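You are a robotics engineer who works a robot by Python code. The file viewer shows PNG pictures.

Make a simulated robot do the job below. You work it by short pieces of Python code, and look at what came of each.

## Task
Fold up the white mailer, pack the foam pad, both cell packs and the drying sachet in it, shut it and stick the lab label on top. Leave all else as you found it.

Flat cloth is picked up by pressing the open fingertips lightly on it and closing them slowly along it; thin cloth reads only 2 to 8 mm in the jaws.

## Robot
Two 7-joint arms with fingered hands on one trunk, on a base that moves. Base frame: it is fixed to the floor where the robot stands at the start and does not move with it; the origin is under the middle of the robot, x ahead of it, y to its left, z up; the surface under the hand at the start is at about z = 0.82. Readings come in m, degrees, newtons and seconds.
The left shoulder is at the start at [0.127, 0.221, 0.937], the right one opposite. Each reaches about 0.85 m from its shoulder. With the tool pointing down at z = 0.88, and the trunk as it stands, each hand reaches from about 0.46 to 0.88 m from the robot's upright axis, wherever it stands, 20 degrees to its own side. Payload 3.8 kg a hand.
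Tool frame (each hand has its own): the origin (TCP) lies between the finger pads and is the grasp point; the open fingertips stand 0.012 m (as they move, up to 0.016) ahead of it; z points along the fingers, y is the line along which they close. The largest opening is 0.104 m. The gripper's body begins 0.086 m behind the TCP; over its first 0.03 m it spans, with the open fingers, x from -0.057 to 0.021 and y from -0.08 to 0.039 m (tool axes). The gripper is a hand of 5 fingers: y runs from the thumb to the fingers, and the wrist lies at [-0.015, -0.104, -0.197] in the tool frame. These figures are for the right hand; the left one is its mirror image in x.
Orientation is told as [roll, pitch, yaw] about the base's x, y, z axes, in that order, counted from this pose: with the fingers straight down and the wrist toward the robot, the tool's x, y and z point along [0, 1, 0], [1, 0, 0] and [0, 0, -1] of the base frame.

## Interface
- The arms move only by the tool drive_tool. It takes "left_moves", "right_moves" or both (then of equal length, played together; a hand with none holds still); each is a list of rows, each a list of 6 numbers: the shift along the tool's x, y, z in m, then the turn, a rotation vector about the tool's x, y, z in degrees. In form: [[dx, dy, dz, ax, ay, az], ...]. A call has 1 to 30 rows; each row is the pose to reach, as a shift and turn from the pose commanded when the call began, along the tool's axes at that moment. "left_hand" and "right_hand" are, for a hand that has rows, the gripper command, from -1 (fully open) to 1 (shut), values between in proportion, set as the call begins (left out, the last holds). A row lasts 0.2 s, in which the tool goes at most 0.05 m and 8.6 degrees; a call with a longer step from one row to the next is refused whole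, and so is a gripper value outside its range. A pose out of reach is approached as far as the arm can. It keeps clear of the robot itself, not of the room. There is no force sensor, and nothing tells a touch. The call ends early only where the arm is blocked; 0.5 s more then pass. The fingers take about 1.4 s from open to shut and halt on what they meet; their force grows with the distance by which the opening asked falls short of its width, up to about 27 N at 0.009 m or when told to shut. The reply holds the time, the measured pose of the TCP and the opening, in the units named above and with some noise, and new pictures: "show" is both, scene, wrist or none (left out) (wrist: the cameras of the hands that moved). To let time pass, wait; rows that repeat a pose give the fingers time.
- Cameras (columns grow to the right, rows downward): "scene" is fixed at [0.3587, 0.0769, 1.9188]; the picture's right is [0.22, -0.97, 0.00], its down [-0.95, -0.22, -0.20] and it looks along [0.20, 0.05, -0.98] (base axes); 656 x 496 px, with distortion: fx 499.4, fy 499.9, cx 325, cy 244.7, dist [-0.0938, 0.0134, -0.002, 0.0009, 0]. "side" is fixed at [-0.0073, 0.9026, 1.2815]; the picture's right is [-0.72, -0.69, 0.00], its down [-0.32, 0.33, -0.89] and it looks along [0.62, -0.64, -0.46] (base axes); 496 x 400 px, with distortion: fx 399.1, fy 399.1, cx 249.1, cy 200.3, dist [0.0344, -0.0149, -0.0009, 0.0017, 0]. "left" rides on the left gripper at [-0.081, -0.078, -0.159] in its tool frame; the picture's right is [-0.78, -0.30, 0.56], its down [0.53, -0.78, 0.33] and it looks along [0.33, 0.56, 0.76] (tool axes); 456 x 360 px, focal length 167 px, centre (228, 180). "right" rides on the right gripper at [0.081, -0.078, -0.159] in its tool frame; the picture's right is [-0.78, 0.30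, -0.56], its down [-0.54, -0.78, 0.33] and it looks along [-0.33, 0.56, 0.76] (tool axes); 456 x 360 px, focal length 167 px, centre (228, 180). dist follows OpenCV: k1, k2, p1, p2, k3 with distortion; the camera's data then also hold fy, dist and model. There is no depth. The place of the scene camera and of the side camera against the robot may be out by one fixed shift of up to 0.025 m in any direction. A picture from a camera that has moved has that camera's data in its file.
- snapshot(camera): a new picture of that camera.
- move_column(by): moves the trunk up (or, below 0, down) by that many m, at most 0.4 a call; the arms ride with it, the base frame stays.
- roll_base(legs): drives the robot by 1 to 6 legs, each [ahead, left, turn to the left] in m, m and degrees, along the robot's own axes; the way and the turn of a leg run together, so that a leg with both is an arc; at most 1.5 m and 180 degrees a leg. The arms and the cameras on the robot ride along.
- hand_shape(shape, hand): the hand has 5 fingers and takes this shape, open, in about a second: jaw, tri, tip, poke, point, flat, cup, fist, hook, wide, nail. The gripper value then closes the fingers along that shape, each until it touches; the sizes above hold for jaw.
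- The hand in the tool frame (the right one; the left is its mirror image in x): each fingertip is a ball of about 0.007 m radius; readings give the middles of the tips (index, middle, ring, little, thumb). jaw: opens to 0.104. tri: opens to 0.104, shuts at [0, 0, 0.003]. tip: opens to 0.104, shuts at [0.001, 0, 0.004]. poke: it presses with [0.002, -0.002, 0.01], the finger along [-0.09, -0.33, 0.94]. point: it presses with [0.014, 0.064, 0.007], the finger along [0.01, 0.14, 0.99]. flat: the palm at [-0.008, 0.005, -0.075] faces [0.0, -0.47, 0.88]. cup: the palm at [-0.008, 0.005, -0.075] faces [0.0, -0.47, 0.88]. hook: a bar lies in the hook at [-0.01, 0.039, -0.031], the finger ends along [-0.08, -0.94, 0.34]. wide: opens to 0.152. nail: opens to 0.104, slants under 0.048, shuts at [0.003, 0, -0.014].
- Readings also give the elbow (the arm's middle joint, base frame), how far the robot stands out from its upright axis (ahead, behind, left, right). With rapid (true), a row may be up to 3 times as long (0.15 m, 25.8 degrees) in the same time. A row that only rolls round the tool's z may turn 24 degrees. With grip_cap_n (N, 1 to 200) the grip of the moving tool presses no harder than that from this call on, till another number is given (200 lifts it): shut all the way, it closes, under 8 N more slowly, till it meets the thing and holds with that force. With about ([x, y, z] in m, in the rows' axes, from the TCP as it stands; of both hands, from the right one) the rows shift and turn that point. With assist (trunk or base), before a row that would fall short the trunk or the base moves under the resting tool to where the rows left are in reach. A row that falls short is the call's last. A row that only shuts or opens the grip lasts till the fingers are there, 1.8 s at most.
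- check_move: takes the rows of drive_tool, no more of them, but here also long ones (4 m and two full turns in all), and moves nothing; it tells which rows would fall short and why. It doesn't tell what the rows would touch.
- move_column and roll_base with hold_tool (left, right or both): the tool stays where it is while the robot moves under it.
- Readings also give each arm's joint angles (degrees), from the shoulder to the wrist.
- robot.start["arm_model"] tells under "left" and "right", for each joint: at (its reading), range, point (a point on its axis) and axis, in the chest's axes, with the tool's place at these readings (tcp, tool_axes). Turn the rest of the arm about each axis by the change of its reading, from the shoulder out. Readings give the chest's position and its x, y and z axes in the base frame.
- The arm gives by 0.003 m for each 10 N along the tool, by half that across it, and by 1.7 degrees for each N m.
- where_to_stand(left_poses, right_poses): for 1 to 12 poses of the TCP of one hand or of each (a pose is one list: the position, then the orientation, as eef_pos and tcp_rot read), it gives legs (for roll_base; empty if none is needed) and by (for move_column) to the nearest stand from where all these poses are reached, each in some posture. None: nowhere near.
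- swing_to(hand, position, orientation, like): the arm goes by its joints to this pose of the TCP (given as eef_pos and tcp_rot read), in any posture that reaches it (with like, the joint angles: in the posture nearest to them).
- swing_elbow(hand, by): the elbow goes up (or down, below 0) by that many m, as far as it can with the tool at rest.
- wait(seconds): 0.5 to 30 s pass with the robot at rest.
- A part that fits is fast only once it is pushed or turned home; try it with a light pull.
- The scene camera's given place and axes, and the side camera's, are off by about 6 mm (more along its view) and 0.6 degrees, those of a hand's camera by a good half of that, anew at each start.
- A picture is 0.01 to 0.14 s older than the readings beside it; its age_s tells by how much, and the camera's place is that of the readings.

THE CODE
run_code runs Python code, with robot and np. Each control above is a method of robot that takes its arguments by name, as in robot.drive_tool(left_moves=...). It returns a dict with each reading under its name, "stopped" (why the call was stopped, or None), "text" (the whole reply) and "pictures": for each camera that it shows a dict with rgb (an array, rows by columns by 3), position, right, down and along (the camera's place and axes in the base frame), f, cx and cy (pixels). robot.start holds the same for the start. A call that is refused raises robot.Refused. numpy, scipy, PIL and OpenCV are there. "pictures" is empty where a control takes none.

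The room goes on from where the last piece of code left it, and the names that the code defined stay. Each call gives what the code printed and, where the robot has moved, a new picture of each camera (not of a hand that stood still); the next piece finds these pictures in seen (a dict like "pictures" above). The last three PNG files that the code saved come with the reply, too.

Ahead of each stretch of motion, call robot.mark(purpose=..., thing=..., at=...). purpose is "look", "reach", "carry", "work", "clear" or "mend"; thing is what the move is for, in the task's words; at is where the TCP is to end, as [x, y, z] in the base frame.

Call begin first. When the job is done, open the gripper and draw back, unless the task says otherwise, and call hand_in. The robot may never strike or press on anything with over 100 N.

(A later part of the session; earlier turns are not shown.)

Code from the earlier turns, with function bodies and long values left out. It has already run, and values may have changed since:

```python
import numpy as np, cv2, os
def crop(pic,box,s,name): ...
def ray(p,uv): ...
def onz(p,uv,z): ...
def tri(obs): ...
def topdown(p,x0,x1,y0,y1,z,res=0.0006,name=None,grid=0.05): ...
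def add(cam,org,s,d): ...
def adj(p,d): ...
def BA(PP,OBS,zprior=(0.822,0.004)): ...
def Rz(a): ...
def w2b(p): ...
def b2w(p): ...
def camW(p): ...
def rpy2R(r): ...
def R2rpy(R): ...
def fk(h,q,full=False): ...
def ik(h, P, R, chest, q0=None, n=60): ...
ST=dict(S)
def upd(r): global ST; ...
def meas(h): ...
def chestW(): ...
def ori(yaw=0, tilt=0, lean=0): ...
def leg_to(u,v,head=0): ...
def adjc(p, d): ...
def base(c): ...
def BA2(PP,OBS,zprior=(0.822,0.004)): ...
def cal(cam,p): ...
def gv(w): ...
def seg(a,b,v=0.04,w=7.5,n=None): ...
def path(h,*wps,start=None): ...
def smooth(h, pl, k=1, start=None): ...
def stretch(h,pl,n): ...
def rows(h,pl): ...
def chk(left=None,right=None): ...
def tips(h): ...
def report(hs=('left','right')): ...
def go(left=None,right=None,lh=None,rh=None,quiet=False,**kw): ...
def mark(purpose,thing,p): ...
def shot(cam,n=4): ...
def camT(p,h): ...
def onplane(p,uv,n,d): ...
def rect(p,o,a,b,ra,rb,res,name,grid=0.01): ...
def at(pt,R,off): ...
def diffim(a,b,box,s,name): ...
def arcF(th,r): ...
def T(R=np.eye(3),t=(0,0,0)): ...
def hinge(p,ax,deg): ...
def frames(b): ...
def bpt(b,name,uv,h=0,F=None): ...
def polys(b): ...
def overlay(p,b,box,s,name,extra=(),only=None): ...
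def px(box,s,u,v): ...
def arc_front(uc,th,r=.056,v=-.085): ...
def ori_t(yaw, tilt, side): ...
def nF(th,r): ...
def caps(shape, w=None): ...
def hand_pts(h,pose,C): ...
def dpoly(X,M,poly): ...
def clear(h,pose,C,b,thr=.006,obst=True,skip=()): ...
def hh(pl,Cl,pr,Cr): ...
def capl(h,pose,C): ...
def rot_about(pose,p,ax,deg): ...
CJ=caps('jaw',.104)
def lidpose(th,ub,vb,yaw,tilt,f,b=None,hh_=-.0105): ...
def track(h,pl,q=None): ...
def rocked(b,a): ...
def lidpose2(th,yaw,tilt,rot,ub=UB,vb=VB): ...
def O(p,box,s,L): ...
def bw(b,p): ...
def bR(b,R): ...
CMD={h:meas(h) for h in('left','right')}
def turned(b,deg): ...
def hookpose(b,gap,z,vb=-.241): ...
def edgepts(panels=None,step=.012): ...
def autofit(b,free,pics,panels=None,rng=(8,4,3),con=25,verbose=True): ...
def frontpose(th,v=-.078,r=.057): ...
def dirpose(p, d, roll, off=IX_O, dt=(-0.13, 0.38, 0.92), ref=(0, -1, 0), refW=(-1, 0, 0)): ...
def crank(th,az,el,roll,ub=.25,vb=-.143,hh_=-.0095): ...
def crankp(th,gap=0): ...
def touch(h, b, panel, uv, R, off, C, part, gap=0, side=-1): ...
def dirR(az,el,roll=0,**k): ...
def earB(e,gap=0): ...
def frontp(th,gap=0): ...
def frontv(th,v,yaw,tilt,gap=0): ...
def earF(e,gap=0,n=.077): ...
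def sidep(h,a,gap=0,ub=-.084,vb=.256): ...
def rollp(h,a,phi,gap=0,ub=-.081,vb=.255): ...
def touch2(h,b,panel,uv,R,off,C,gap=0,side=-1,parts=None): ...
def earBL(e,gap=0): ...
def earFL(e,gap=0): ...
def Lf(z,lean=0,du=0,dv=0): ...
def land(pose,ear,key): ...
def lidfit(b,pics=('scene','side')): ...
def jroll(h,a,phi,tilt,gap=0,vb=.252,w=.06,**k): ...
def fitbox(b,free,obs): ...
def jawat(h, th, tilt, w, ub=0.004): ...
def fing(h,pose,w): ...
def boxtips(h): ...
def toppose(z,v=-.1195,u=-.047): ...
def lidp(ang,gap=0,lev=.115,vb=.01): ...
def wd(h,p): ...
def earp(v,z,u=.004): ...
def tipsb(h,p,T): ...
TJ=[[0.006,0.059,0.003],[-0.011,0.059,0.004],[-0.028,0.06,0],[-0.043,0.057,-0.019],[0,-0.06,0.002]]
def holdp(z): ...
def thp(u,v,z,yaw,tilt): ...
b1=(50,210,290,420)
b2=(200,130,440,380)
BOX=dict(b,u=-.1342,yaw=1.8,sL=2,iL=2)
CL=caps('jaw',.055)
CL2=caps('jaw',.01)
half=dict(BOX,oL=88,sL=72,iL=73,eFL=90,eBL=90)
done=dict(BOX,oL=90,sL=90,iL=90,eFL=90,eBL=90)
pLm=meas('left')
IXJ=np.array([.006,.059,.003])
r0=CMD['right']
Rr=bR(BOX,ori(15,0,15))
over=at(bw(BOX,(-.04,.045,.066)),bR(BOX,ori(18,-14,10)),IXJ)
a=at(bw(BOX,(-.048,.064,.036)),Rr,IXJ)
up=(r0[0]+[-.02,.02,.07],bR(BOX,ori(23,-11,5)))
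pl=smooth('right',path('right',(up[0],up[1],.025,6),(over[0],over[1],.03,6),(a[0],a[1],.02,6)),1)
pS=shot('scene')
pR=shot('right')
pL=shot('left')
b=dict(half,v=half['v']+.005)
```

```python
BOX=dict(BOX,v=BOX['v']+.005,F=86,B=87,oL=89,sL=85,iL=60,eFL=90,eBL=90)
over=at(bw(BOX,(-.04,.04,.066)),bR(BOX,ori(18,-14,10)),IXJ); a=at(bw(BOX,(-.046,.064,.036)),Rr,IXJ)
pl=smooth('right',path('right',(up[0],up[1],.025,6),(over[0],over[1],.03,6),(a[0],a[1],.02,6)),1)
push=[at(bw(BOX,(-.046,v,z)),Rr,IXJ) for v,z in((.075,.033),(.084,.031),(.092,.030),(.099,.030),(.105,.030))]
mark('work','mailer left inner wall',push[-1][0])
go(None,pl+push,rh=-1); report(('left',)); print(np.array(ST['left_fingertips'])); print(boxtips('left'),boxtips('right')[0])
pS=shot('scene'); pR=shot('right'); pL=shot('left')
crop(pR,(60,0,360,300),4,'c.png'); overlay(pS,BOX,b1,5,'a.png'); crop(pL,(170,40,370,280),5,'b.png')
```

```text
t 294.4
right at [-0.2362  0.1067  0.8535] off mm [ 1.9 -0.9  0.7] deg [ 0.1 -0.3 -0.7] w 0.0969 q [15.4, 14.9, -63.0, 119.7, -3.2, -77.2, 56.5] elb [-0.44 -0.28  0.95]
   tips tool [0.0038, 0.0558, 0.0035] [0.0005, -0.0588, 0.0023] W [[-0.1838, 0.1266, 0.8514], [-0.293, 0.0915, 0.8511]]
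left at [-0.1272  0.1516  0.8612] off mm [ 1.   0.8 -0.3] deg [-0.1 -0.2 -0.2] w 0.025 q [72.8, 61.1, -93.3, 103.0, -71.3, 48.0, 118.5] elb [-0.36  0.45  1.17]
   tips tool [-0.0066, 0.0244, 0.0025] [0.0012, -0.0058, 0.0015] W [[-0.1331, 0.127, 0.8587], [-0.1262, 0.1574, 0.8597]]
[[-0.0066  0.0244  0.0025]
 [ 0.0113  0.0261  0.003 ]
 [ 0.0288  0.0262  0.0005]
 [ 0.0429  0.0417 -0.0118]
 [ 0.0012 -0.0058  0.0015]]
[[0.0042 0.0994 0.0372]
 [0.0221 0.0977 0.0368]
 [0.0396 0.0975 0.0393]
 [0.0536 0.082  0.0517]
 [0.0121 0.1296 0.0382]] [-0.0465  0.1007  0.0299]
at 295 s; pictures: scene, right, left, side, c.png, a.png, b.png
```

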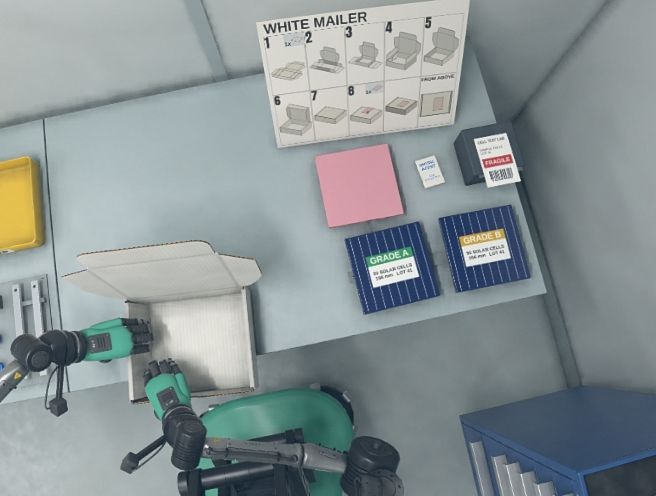

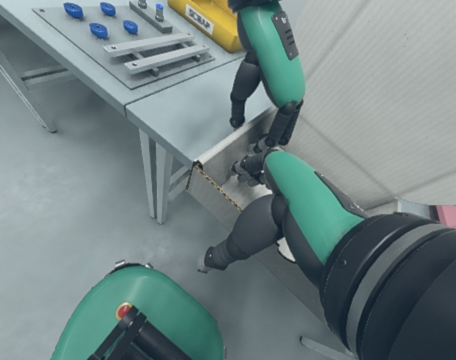

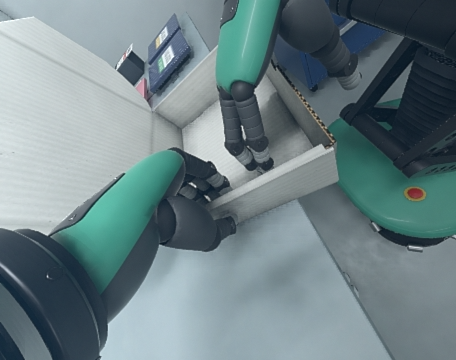

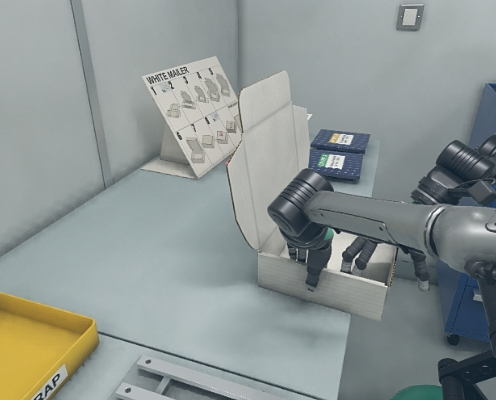

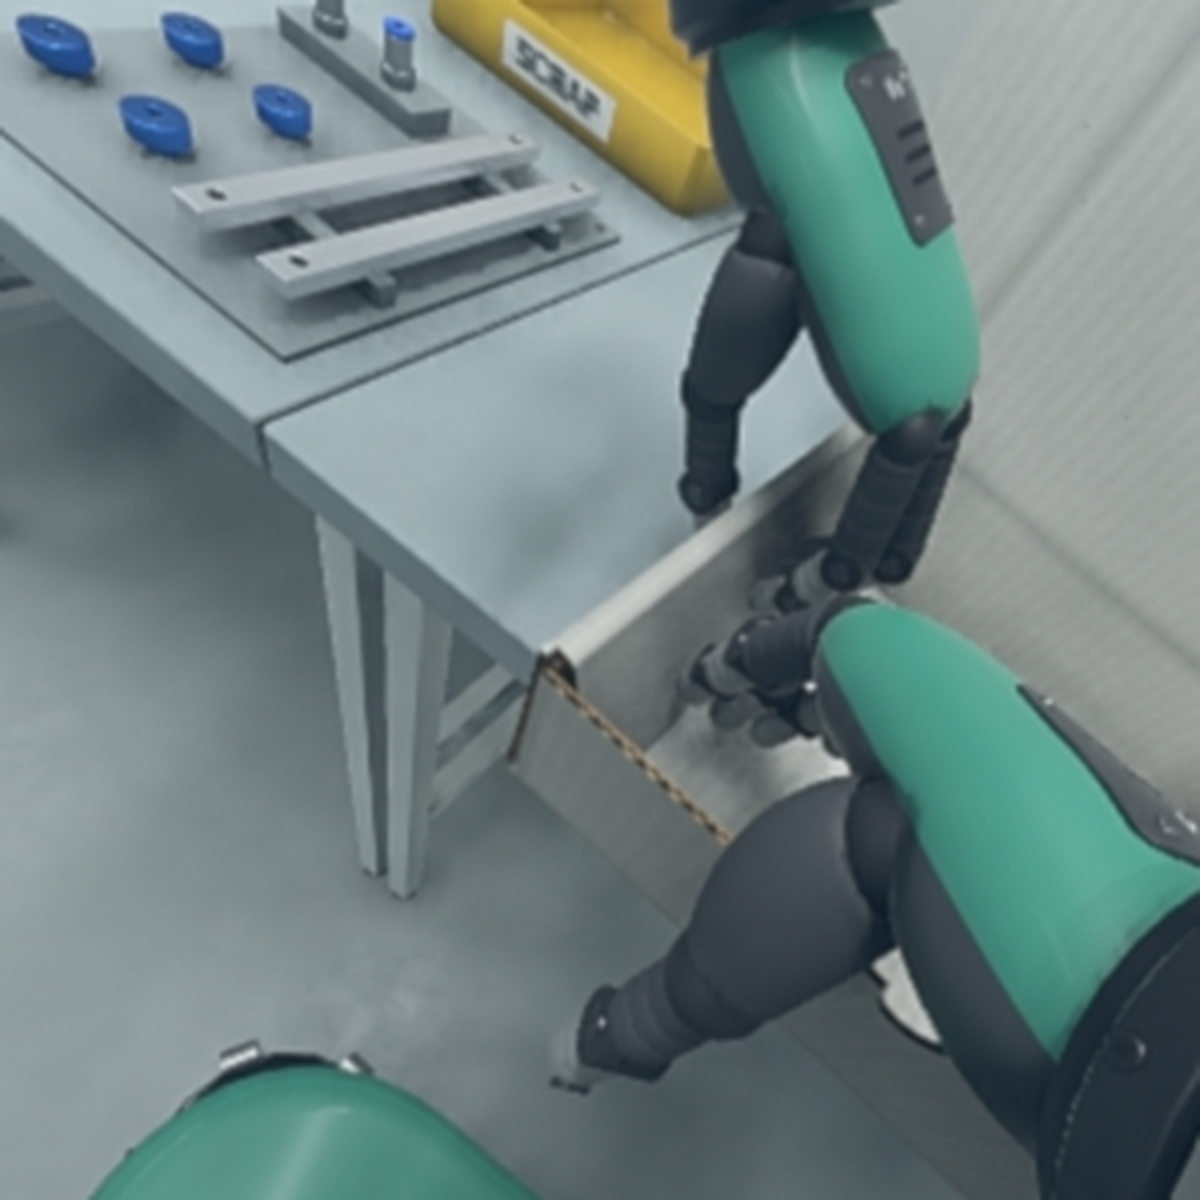

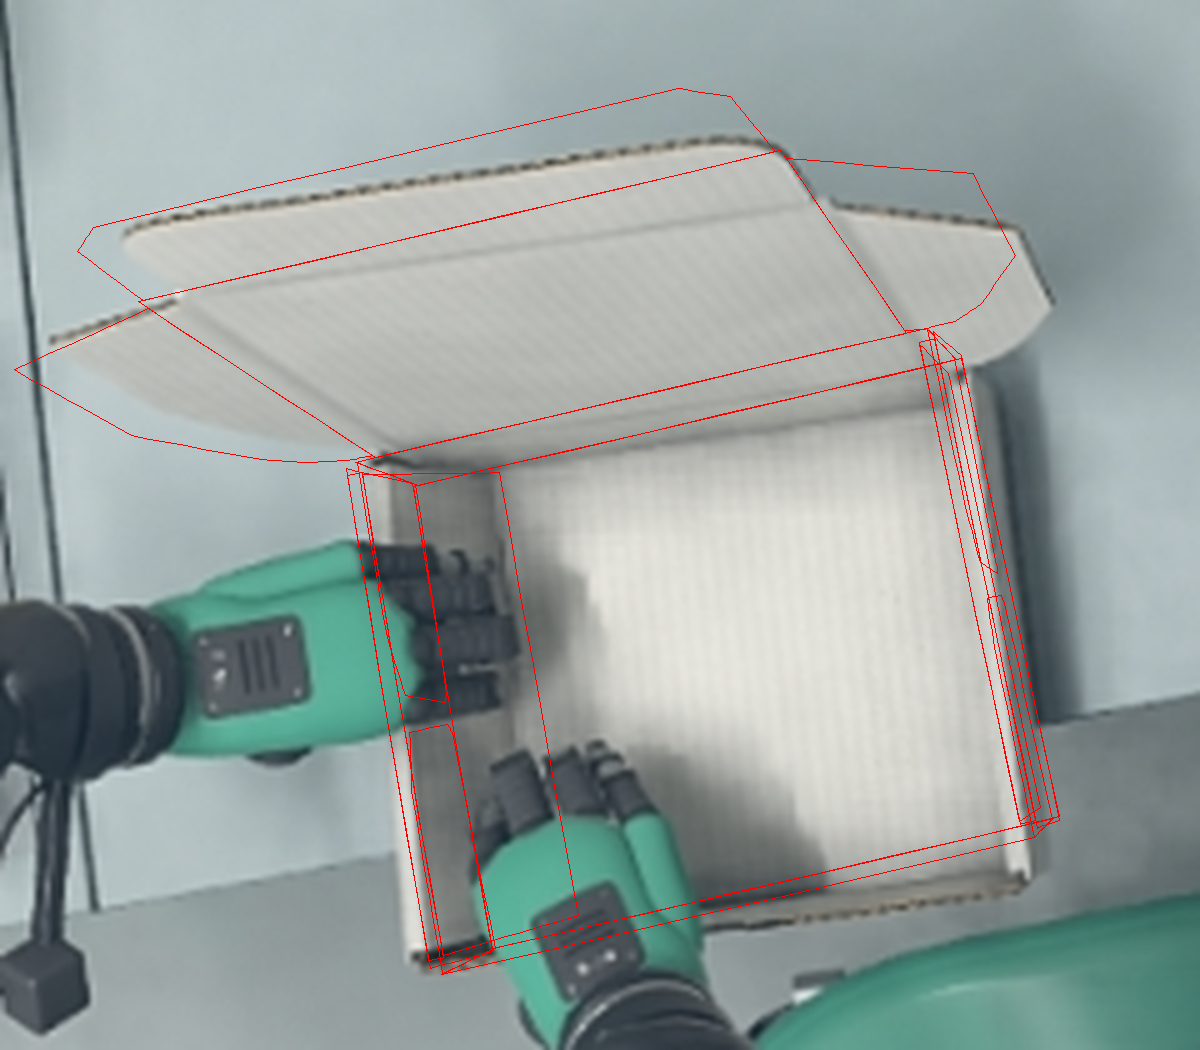

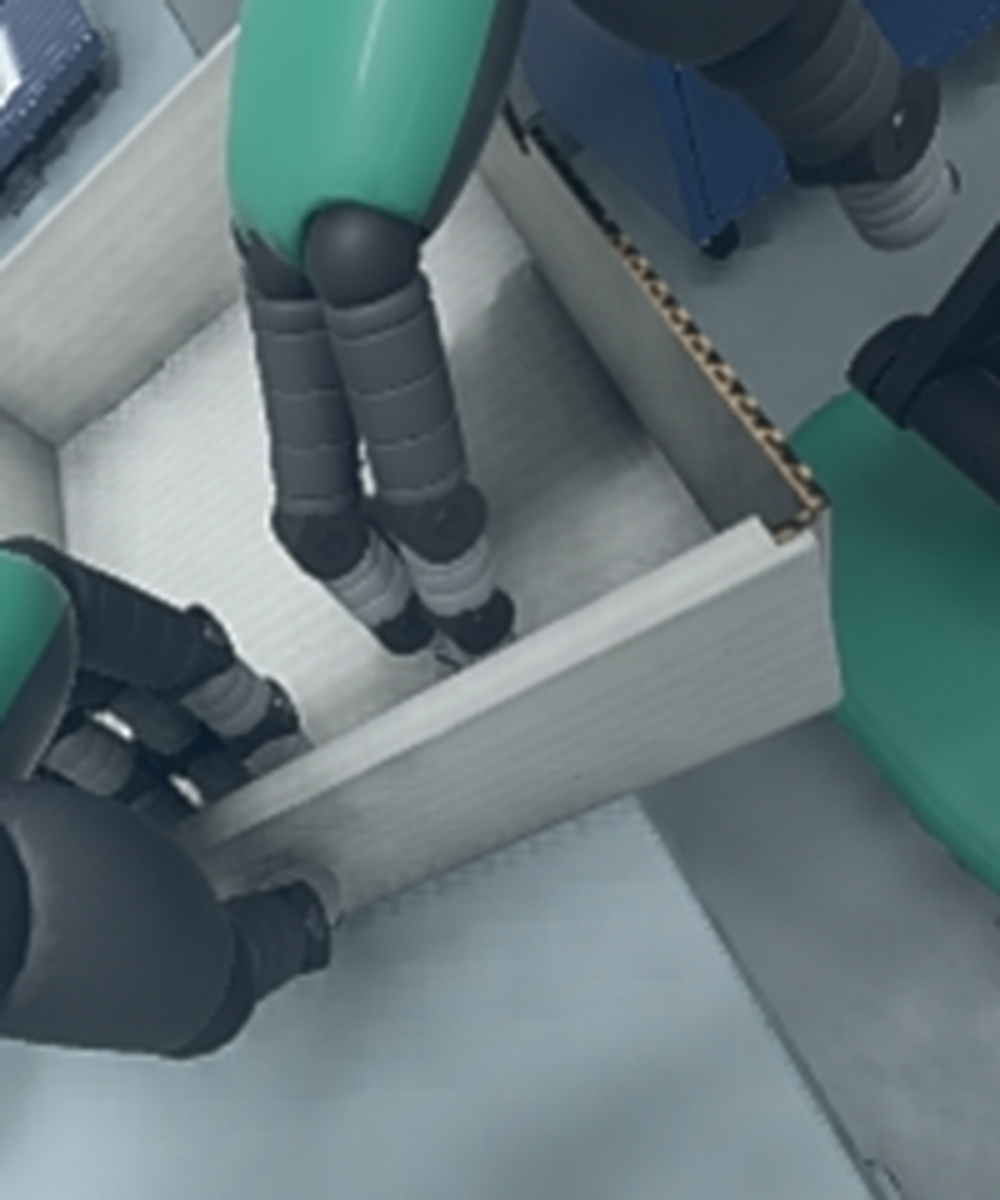

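```python
pD=shot('side')
overlay(pD,dict(BOX,yaw=-2.5,u=BOX['u']-.009,v=BOX['v']-.004),b2,5,'b.png',only=['oL','F','B','dL','oR']); crop(pS,(110,270,280,420),8,'a.png')
r=robot.snapshot(camera='left'); print(r.get('left_fingertips'))
```

```text
None
at 299 s; pictures: b.png, a.png
```

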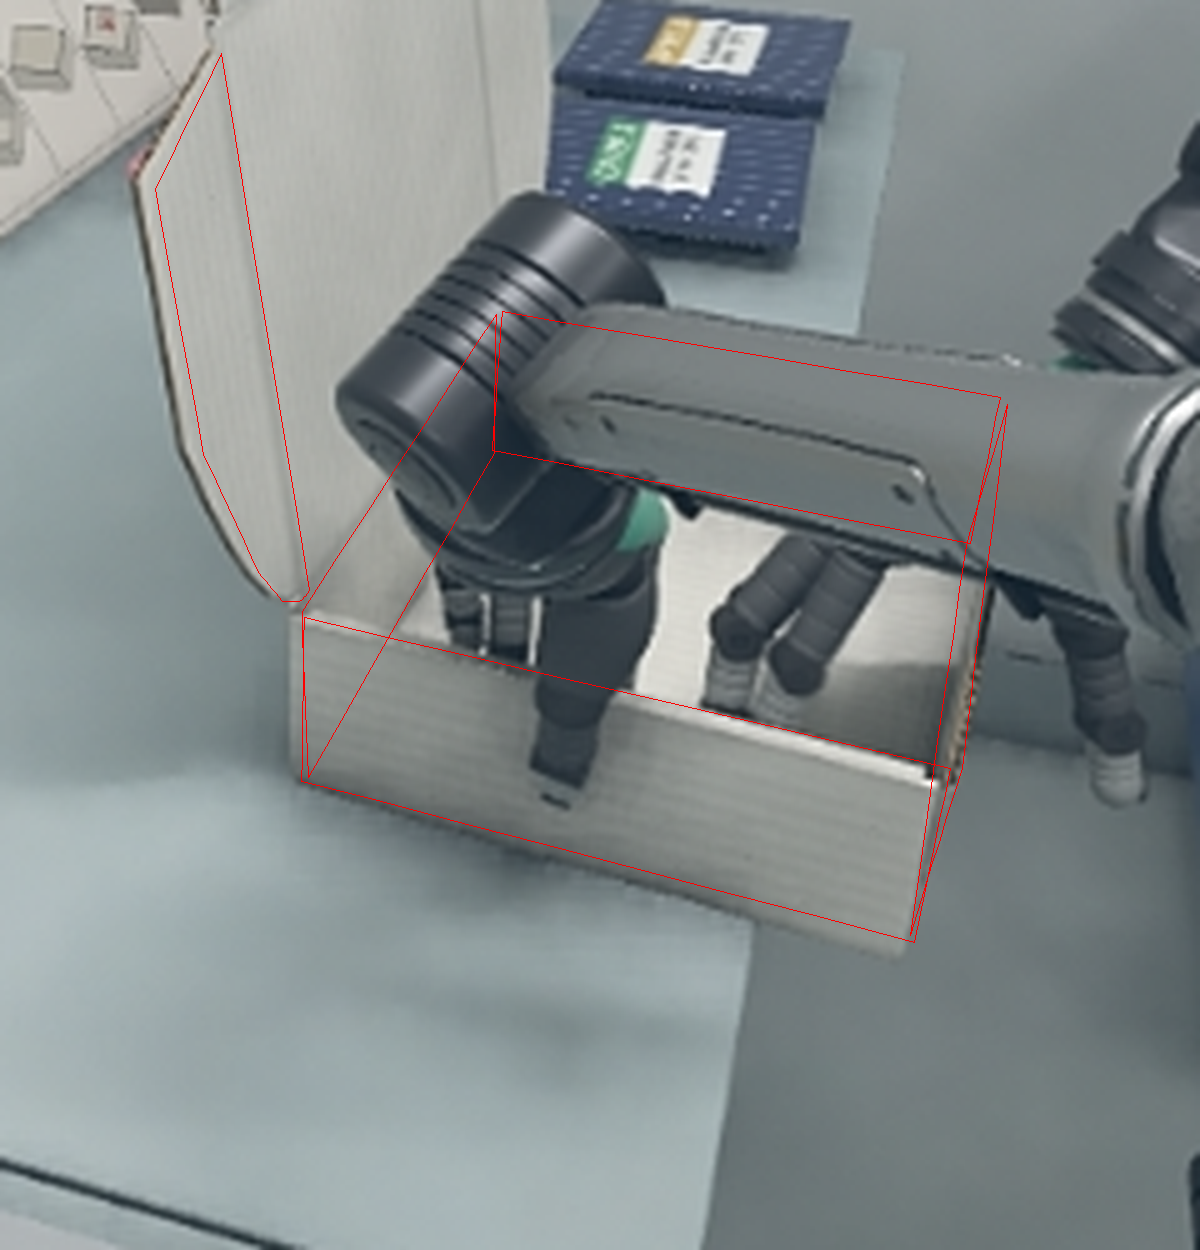

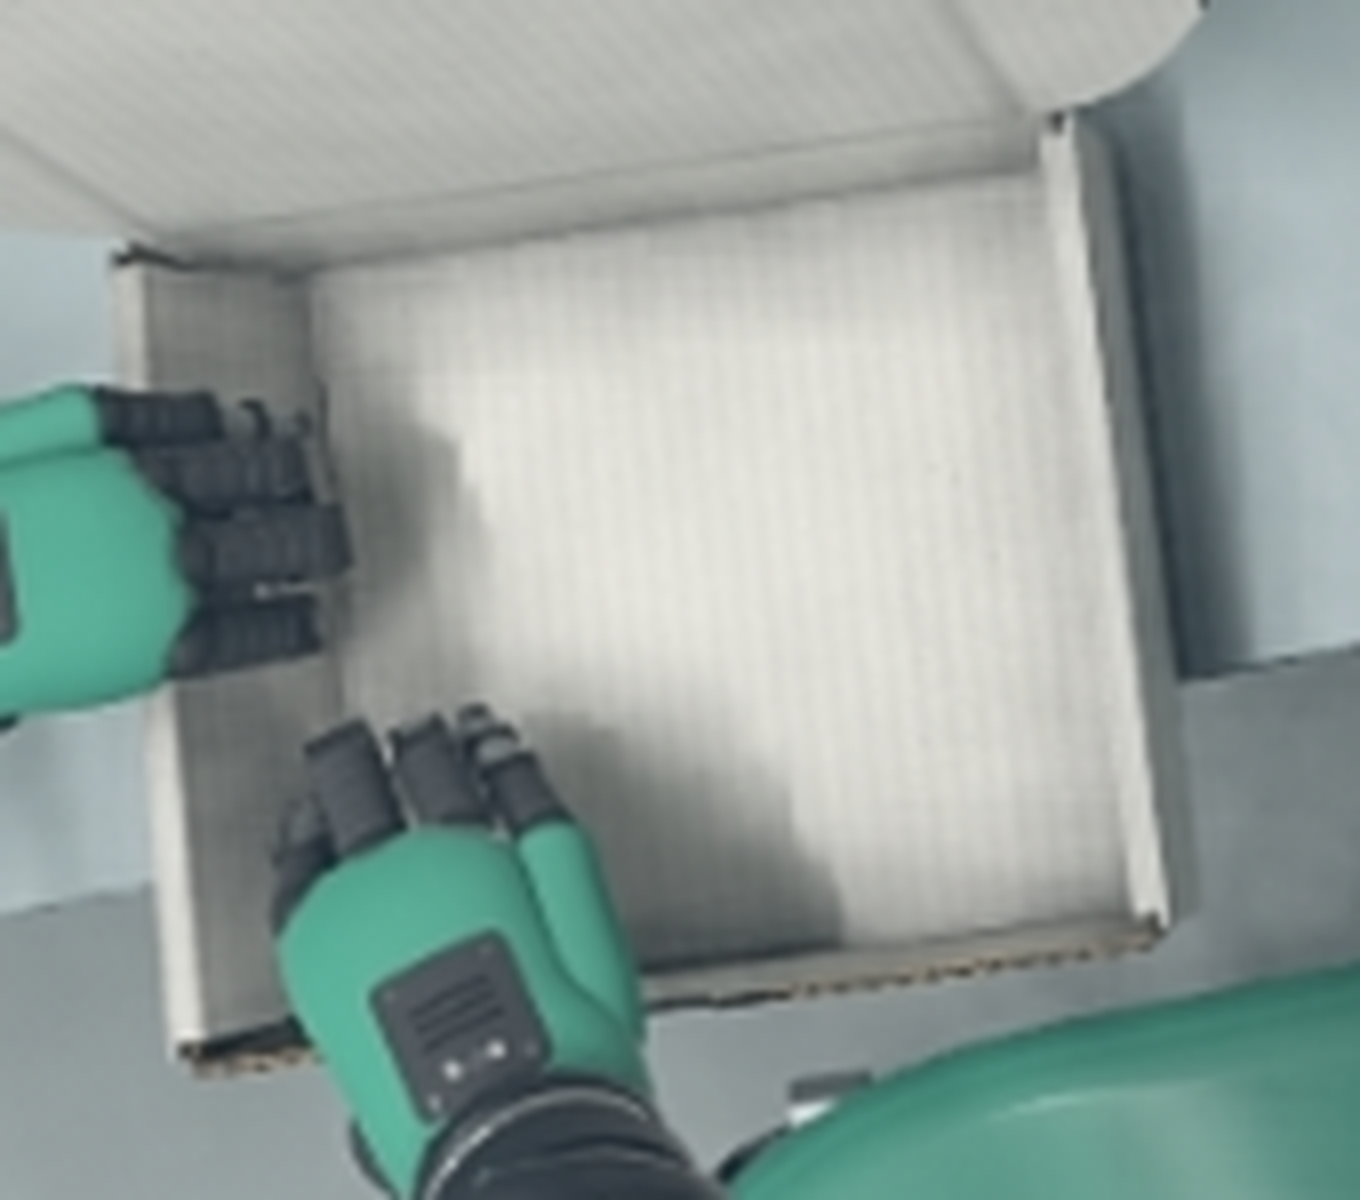

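```python
upd(robot.wait(seconds=.5)); print(np.array(ST['left_fingertips'])); report()
pS=shot('scene'); pD=shot('side'); pR=shot('right')
b3=(110,270,280,420); crop(pS,b3,8,'a.png'); crop(pD,b2,5,'b.png'); crop(pR,(160,100,320,260),7,'c.png')
```

```text
[[-0.0045  0.023   0.0038]
 [ 0.0109  0.0241  0.0034]
 [ 0.0288  0.0262  0.0005]
 [ 0.0429  0.0417 -0.0118]
 [-0.0006 -0.0057  0.0005]]
left at [-0.1276  0.1517  0.8616] off mm [0.6 1.  0.1] deg [-0.2 -0.2 -0.7] w 0.0233 q [72.7, 61.1, -93.2, 102.9, -71.0, 48.2, 117.9] elb [-0.36  0.45  1.17]
   tips tool [-0.0045, 0.023, 0.0038] [-0.0006, -0.0057, 0.0005] W [[-0.1316, 0.1286, 0.8579], [-0.1283, 0.1574, 0.8611]]
right at [-0.237   0.107   0.8547] off mm [ 1.  -0.6  1.9] deg [ 0.  -0.1 -0.5] w 0.0952 q [15.5, 14.8, -63.0, 119.7, -3.0, -77.3, 56.5] elb [-0.44 -0.28  0.95]
   tips tool [0.0064, 0.0498, 0.0047] [0.0005, -0.0588, 0.0023] W [[-0.1913, 0.1281, 0.8519], [-0.2938, 0.0916, 0.8525]]
at 302 s; pictures: scene, side, a.png, b.png, c.png
```

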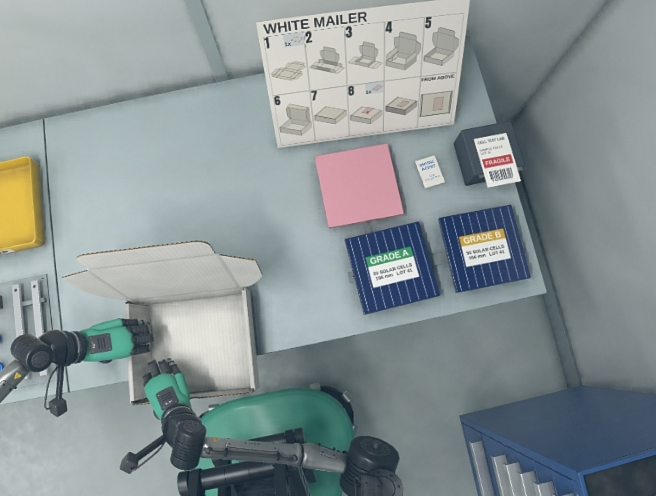

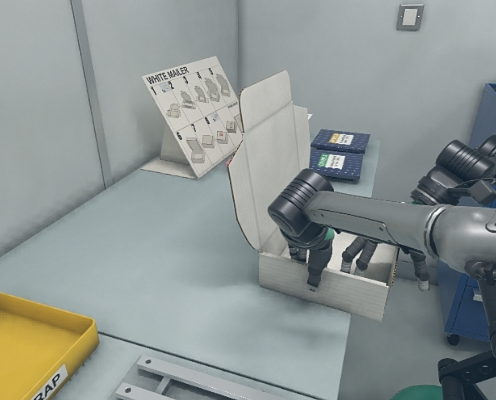

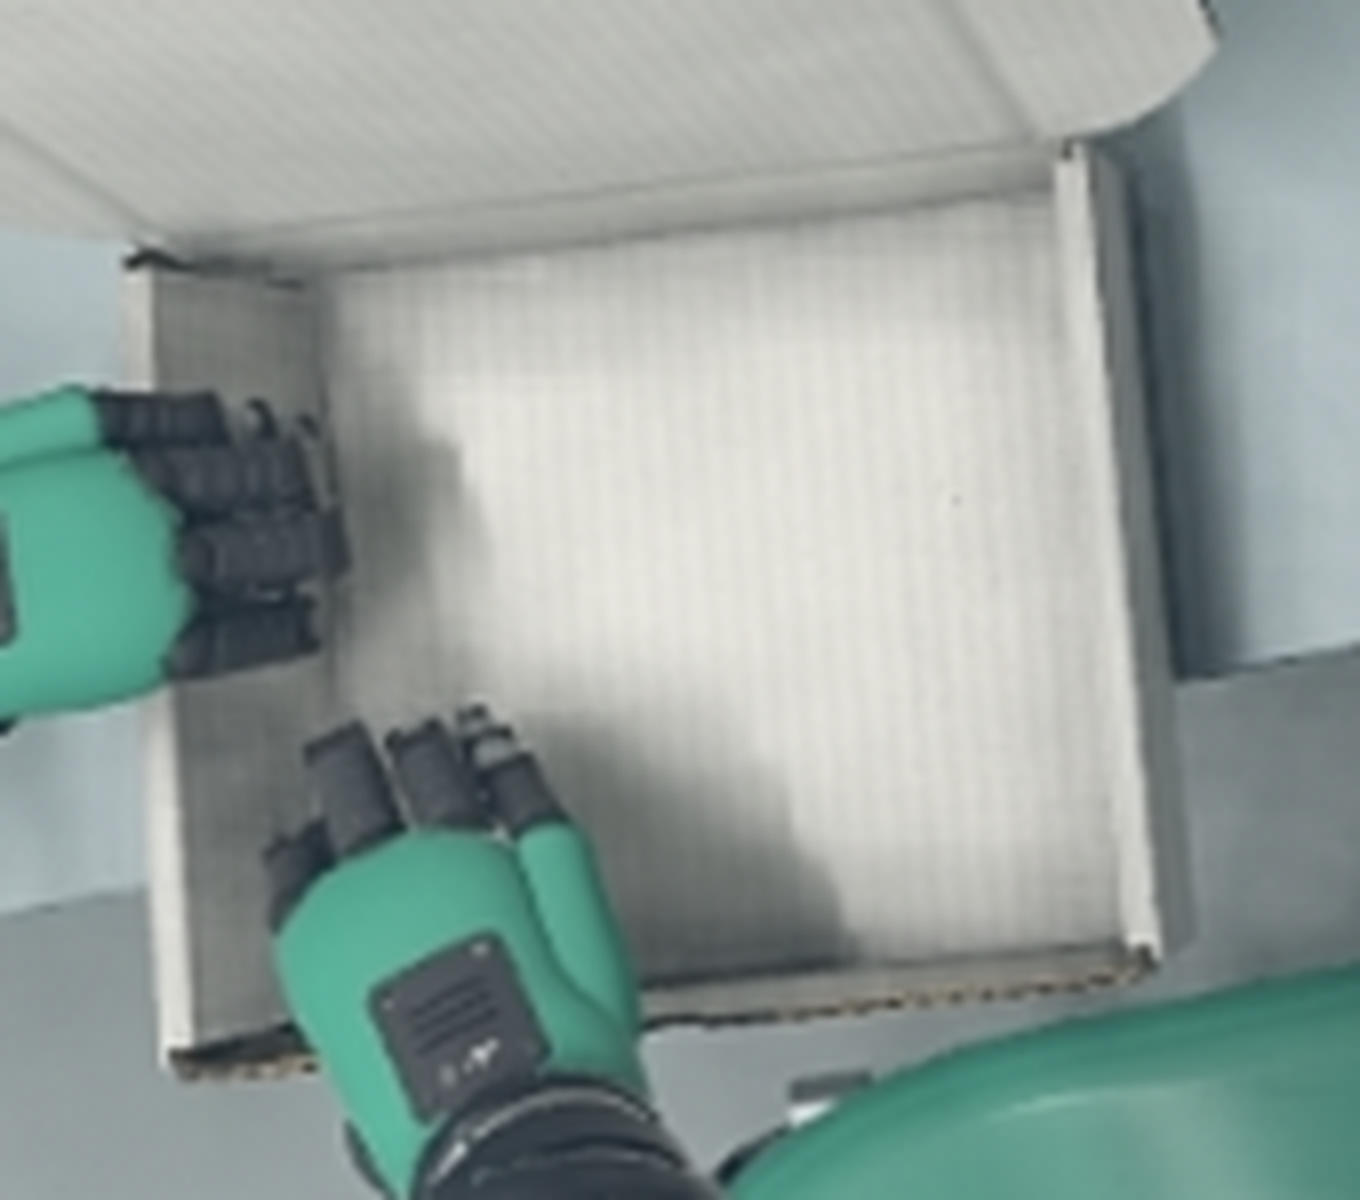

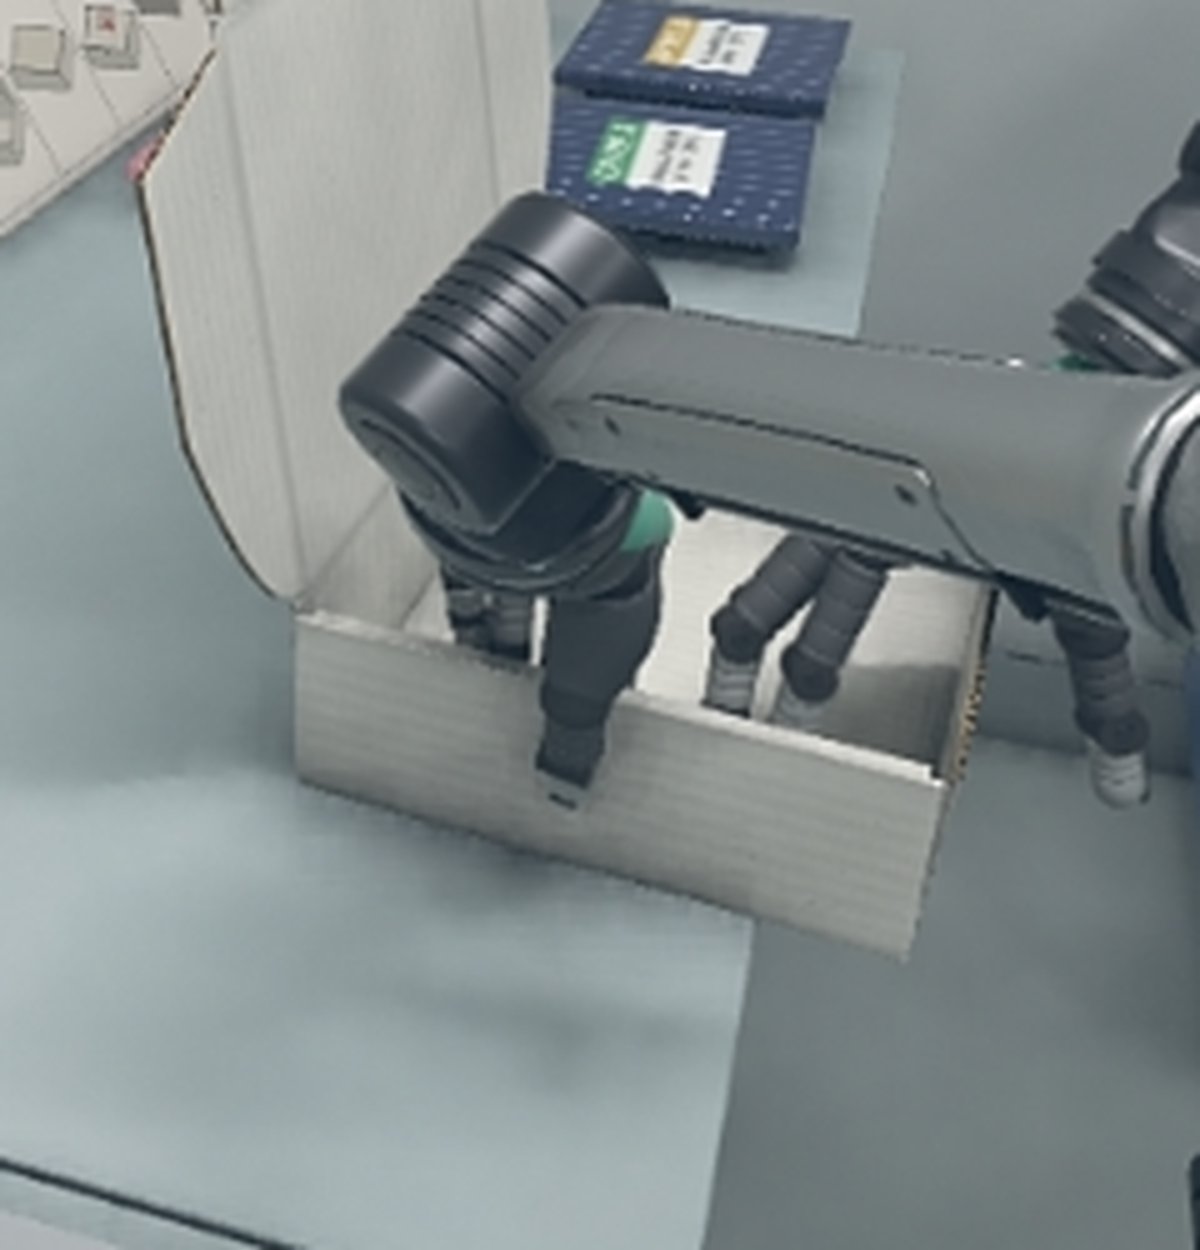

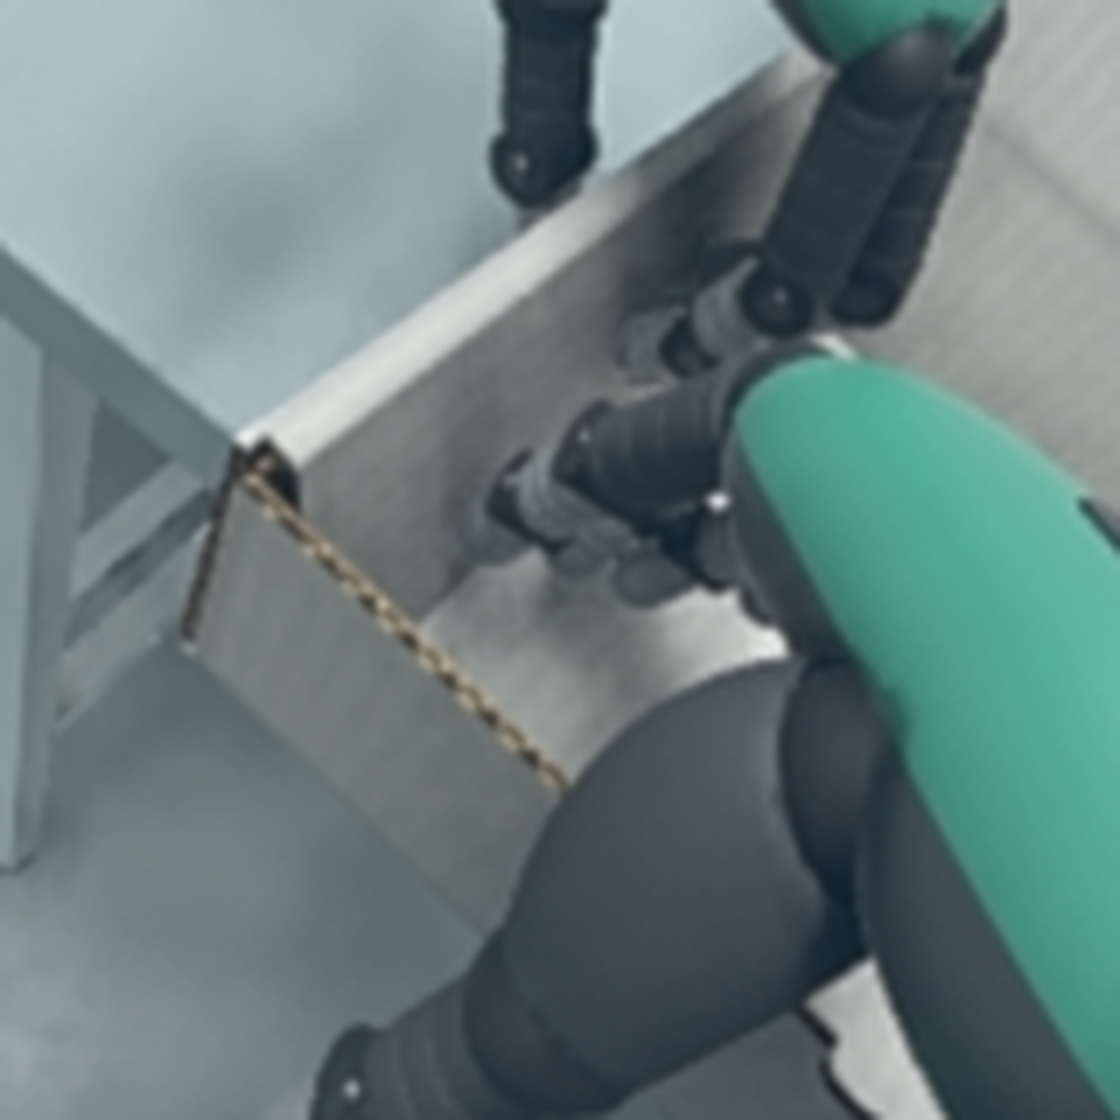

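```python
mark('mend','mailer left inner wall',CMD['left'][0])
go([CMD['left']]*4,lh=gv(.005)); print(np.array(ST['left_fingertips']))
```

```text
t 302.9
left at [-0.1276  0.1517  0.8616] off mm [0.6 1.  0.1] deg [-0.2 -0.2 -0.7] w 0.0233 q [72.7, 61.1, -93.2, 102.9, -71.0, 48.2, 117.9] elb [-0.36  0.45  1.17]
   tips tool [-0.0045, 0.023, 0.0038] [-0.0006, -0.0057, 0.0005] W [[-0.1316, 0.1286, 0.8579], [-0.1283, 0.1574, 0.8611]]
[[-0.0045  0.023   0.0038]
 [ 0.0109  0.0241  0.0034]
 [ 0.0288  0.0262  0.0005]
 [ 0.0429  0.0417 -0.0118]
 [-0.0006 -0.0057  0.0005]]
at 303 s; pictures: scene, side
```

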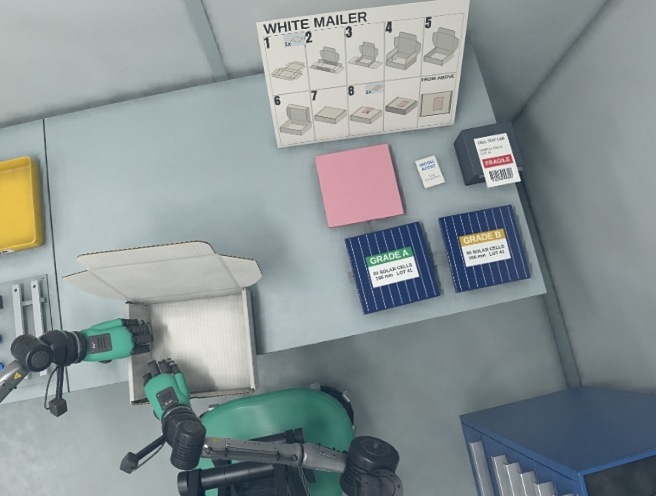

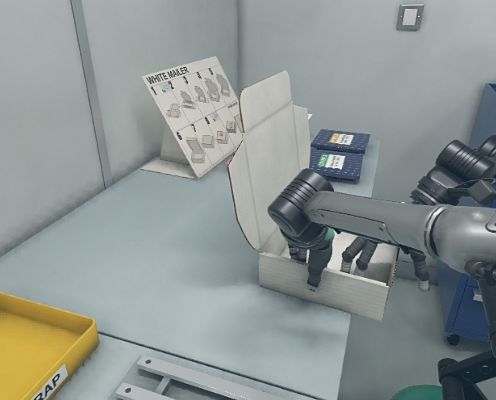

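```python
obs=O(pS,b3,8,[('sR',(.1,-.198),(1072,152)),('sR',(-.1,-.198),(1140,948)),('sL',(.1,.198),(138,268)),('sL',(-.1,.198),(178,1050)),('iL',(.096,.2685),(318,292))])
obs+=O(pD,b2,5,[('oL',(.103,.125),(298,778)),('oL',(-.103,.125),(905,960)),('oL',(-.103,.195),(945,787)),('oL',(.103,.195),(298,620))])
b=fitbox(dict(BOX,yaw=-4,sL=90,iL=75),['u','v','yaw','oL','iL'],obs); BOX=b
print(boxtips('left'),boxtips('right')[0]); overlay(pR,b,(160,100,320,260),7,'c.png',only=['oL','sL','iL','F']); overlay(pS,b,b3,8,'a.png',only=['oL','sL','iL','F','oR','base'])
```

```text
{'u': -0.1465, 'v': 0.0269, 'yaw': -4.8149, 'oL': 88.5675, 'iL': 70.4466} res [-0.7  0.5  0.1  0.2 -0.8 -0.5 -0.6  0.5 -0.1 -0.3  0.2  0.1  0.4 -0.7
 -0.5 -0.8  0.5 -0.8]
[[0.0063 0.1027 0.0364]
 [0.0217 0.1032 0.0368]
 [0.0397 0.1029 0.0398]
 [0.0553 0.089  0.0522]
 [0.0072 0.1316 0.0396]] [-0.0528  0.0971  0.0304]
at 303 s; pictures: c.png, a.png
```

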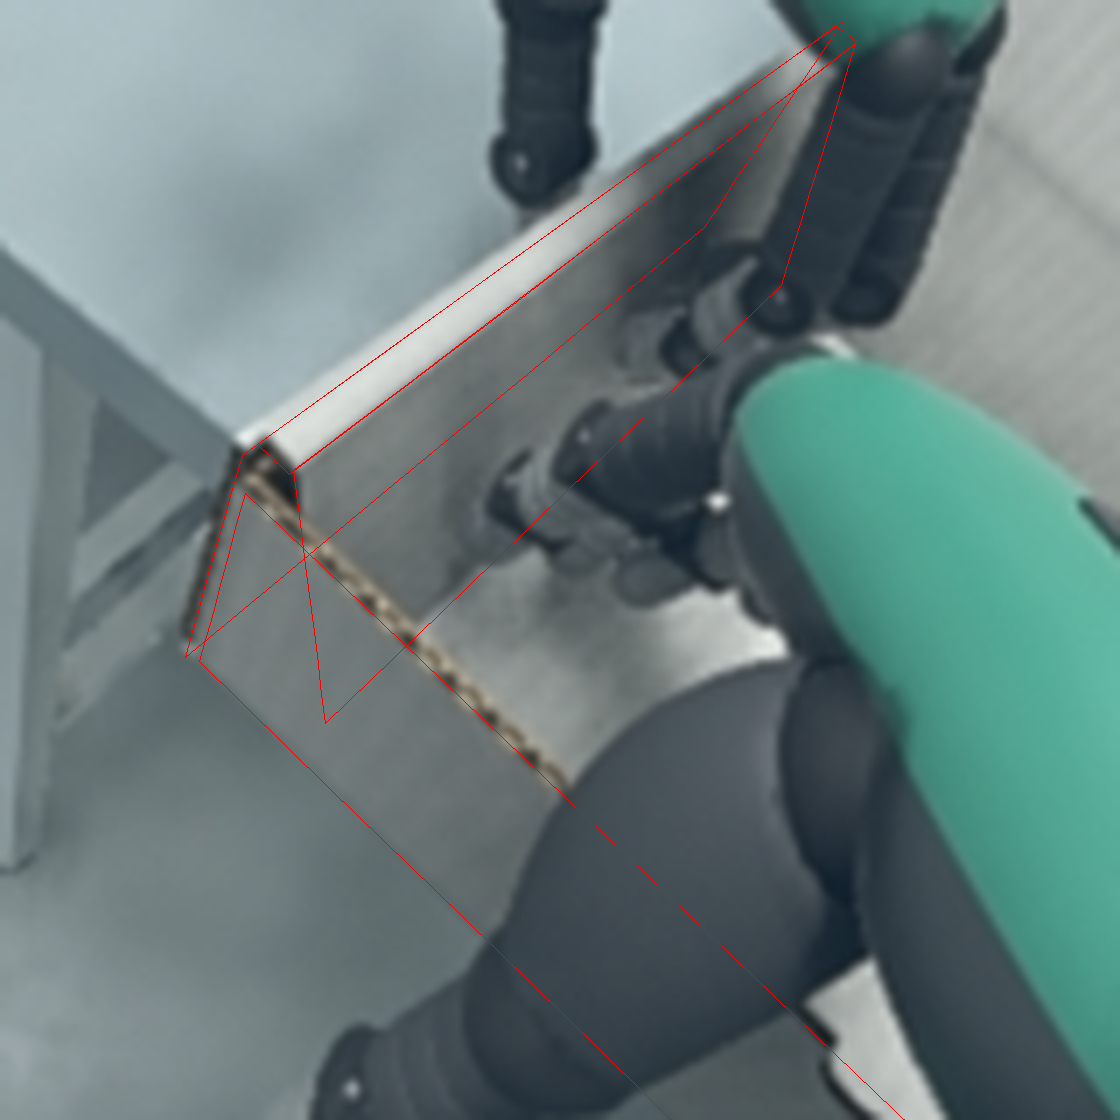

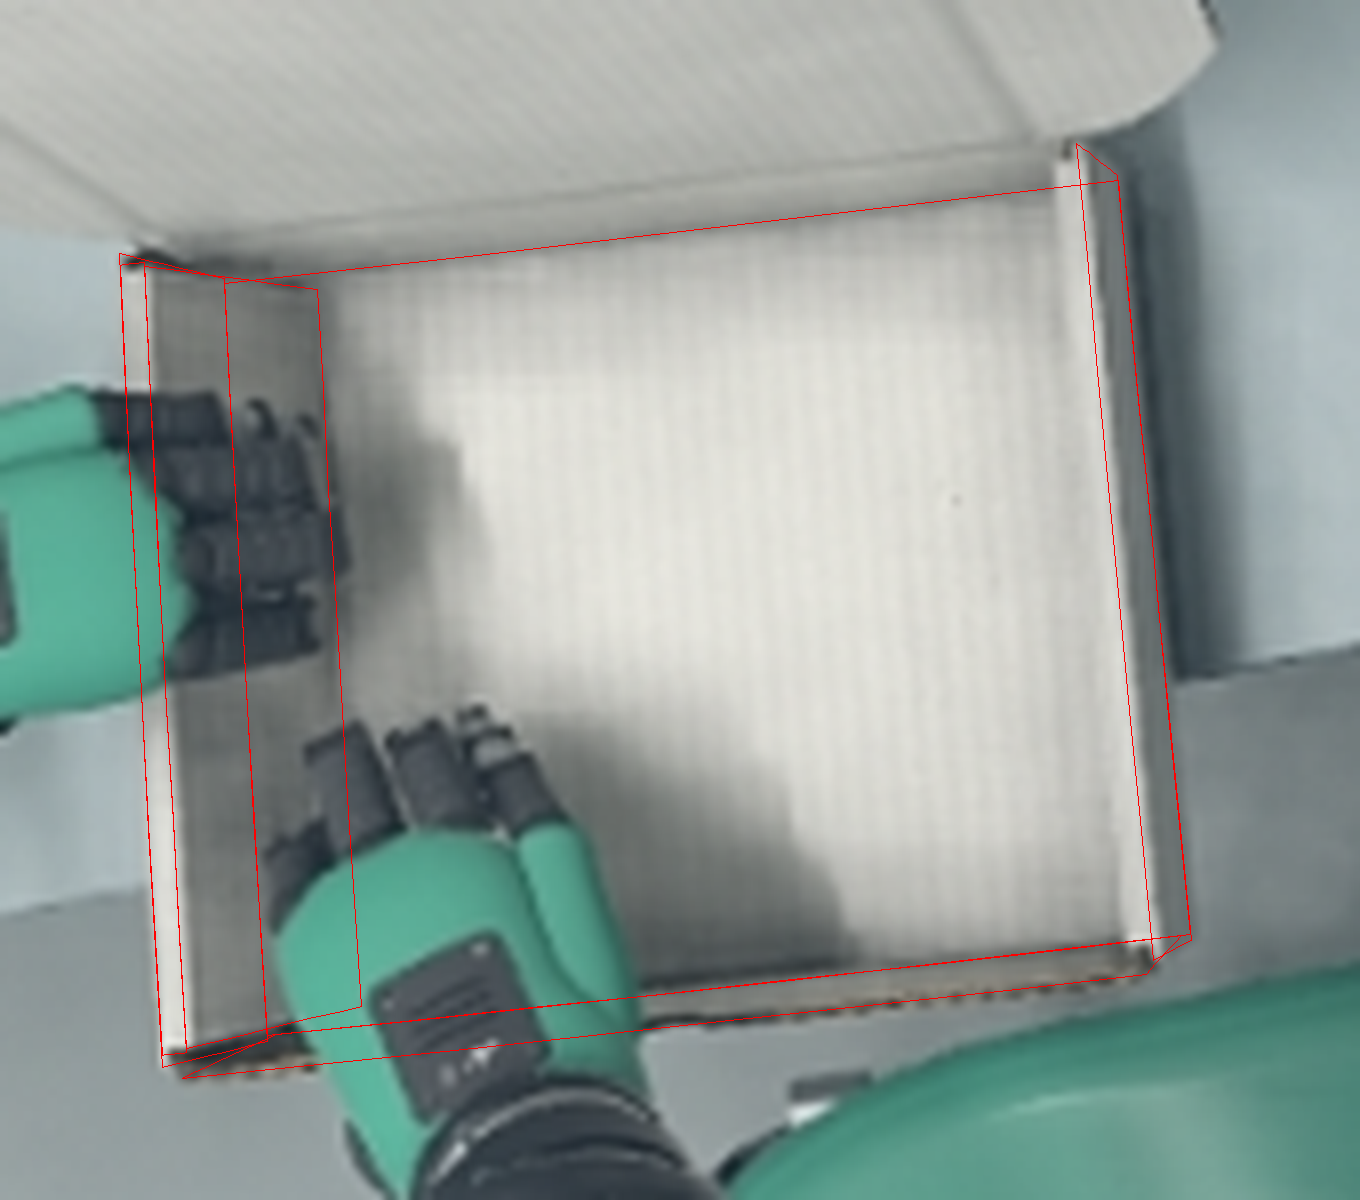

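```python
Rp=bR(BOX,ori(-90,0))
c0=(bw(BOX,(.008,.1175,.040)),Rp); c1=(bw(BOX,(.008,.120,.039)),Rp); c2=(bw(BOX,(.008,.122,.038)),Rp)
print((np.linalg.inv(frames(BOX)['base'])@np.r_[CMD['left'][0],1])[:3])
rr=(CMD['right'][0]+[0,-.003,0],CMD['right'][1])
mark('mend','mailer left inner wall',c2[0])
go([c0,c0],[rr],lh=gv(.03)); print(np.array(ST['left_fingertips']))
go([c0,c0,c1,c2]+[c2]*4,lh=1,grip_cap_n=200); print(np.array(ST['left_fingertips'])); report(('right',))
pS=shot('scene'); pR=shot('right')
overlay(pR,BOX,(160,100,320,260),7,'c.png',only=['oL','sL','iL','F']); overlay(pS,BOX,b3,8,'a.png',only=['oL','sL','iL','F','oR','base'])
```

```text
[0.00784174 0.12496219 0.04      ]
t 303.8
left at [-0.1277  0.1435  0.8606] off mm [ 1.   0.3 -0.9] deg [-0.2 -0.2 -0.1] w 0.0299 q [72.7, 58.4, -92.5, 100.7, -69.3, 51.8, 112.7] elb [-0.34  0.44  1.16]
   tips tool [-0.0043, 0.0256, 0.0025] [0.0011, -0.0108, 0.002] W [[-0.1342, 0.1184, 0.8582], [-0.1257, 0.1542, 0.8586]]
right at [-0.237   0.1061  0.8533] off mm [1.  1.5 0.5] deg [ 0.1 -0.1 -0.2] w 0.0953 q [15.3, 15.4, -62.9, 120.1, -2.5, -76.9, 56.1] elb [-0.44 -0.28  0.95]
   tips tool [0.0073, 0.0525, 0.0047] [0.0005, -0.0588, 0.0023] W [[-0.1891, 0.1291, 0.8508], [-0.2937, 0.0904, 0.8511]]
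[[-0.0043  0.0256  0.0025]
 [ 0.0111  0.0284  0.0039]
 [ 0.0278  0.0291 -0.0004]
 [ 0.0429  0.0417 -0.0118]
 [ 0.0011 -0.0108  0.002 ]]
t 305.9
left at [-0.1268  0.1463  0.86  ] off mm [ 1.5 -1.5  0.5] deg [-0.1 -0.4 -0.2] w 0.0239 q [72.5, 58.6, -92.5, 100.4, -69.2, 52.0, 112.0] elb [-0.34  0.44  1.16]
   tips tool [-0.0064, 0.0214, 0.0027] [-0.0011, -0.0081, 0.0005] W [[-0.135, 0.1255, 0.8573], [-0.1272, 0.1545, 0.8595]]
[[-0.0064  0.0214  0.0027]
 [ 0.0112  0.0228  0.0025]
 [ 0.0271  0.0232 -0.0003]
 [ 0.0429  0.0217 -0.012 ]
 [-0.0011 -0.0081  0.0005]]
right at [-0.237   0.1059  0.853 ] off mm [1.  1.3 0.2] deg [ 0.1  0.  -0.1] w 0.0969 q [15.4, 15.4, -62.8, 120.0, -2.3, -76.9, 56.0] elb [-0.44 -0.28  0.95]
   tips tool [0.006, 0.057, 0.0028] [0.0005, -0.0588, 0.0023] W [[-0.1843, 0.1285, 0.8519], [-0.2936, 0.0901, 0.8509]]
at 306 s; pictures: scene, left, side, c.png, a.png
```

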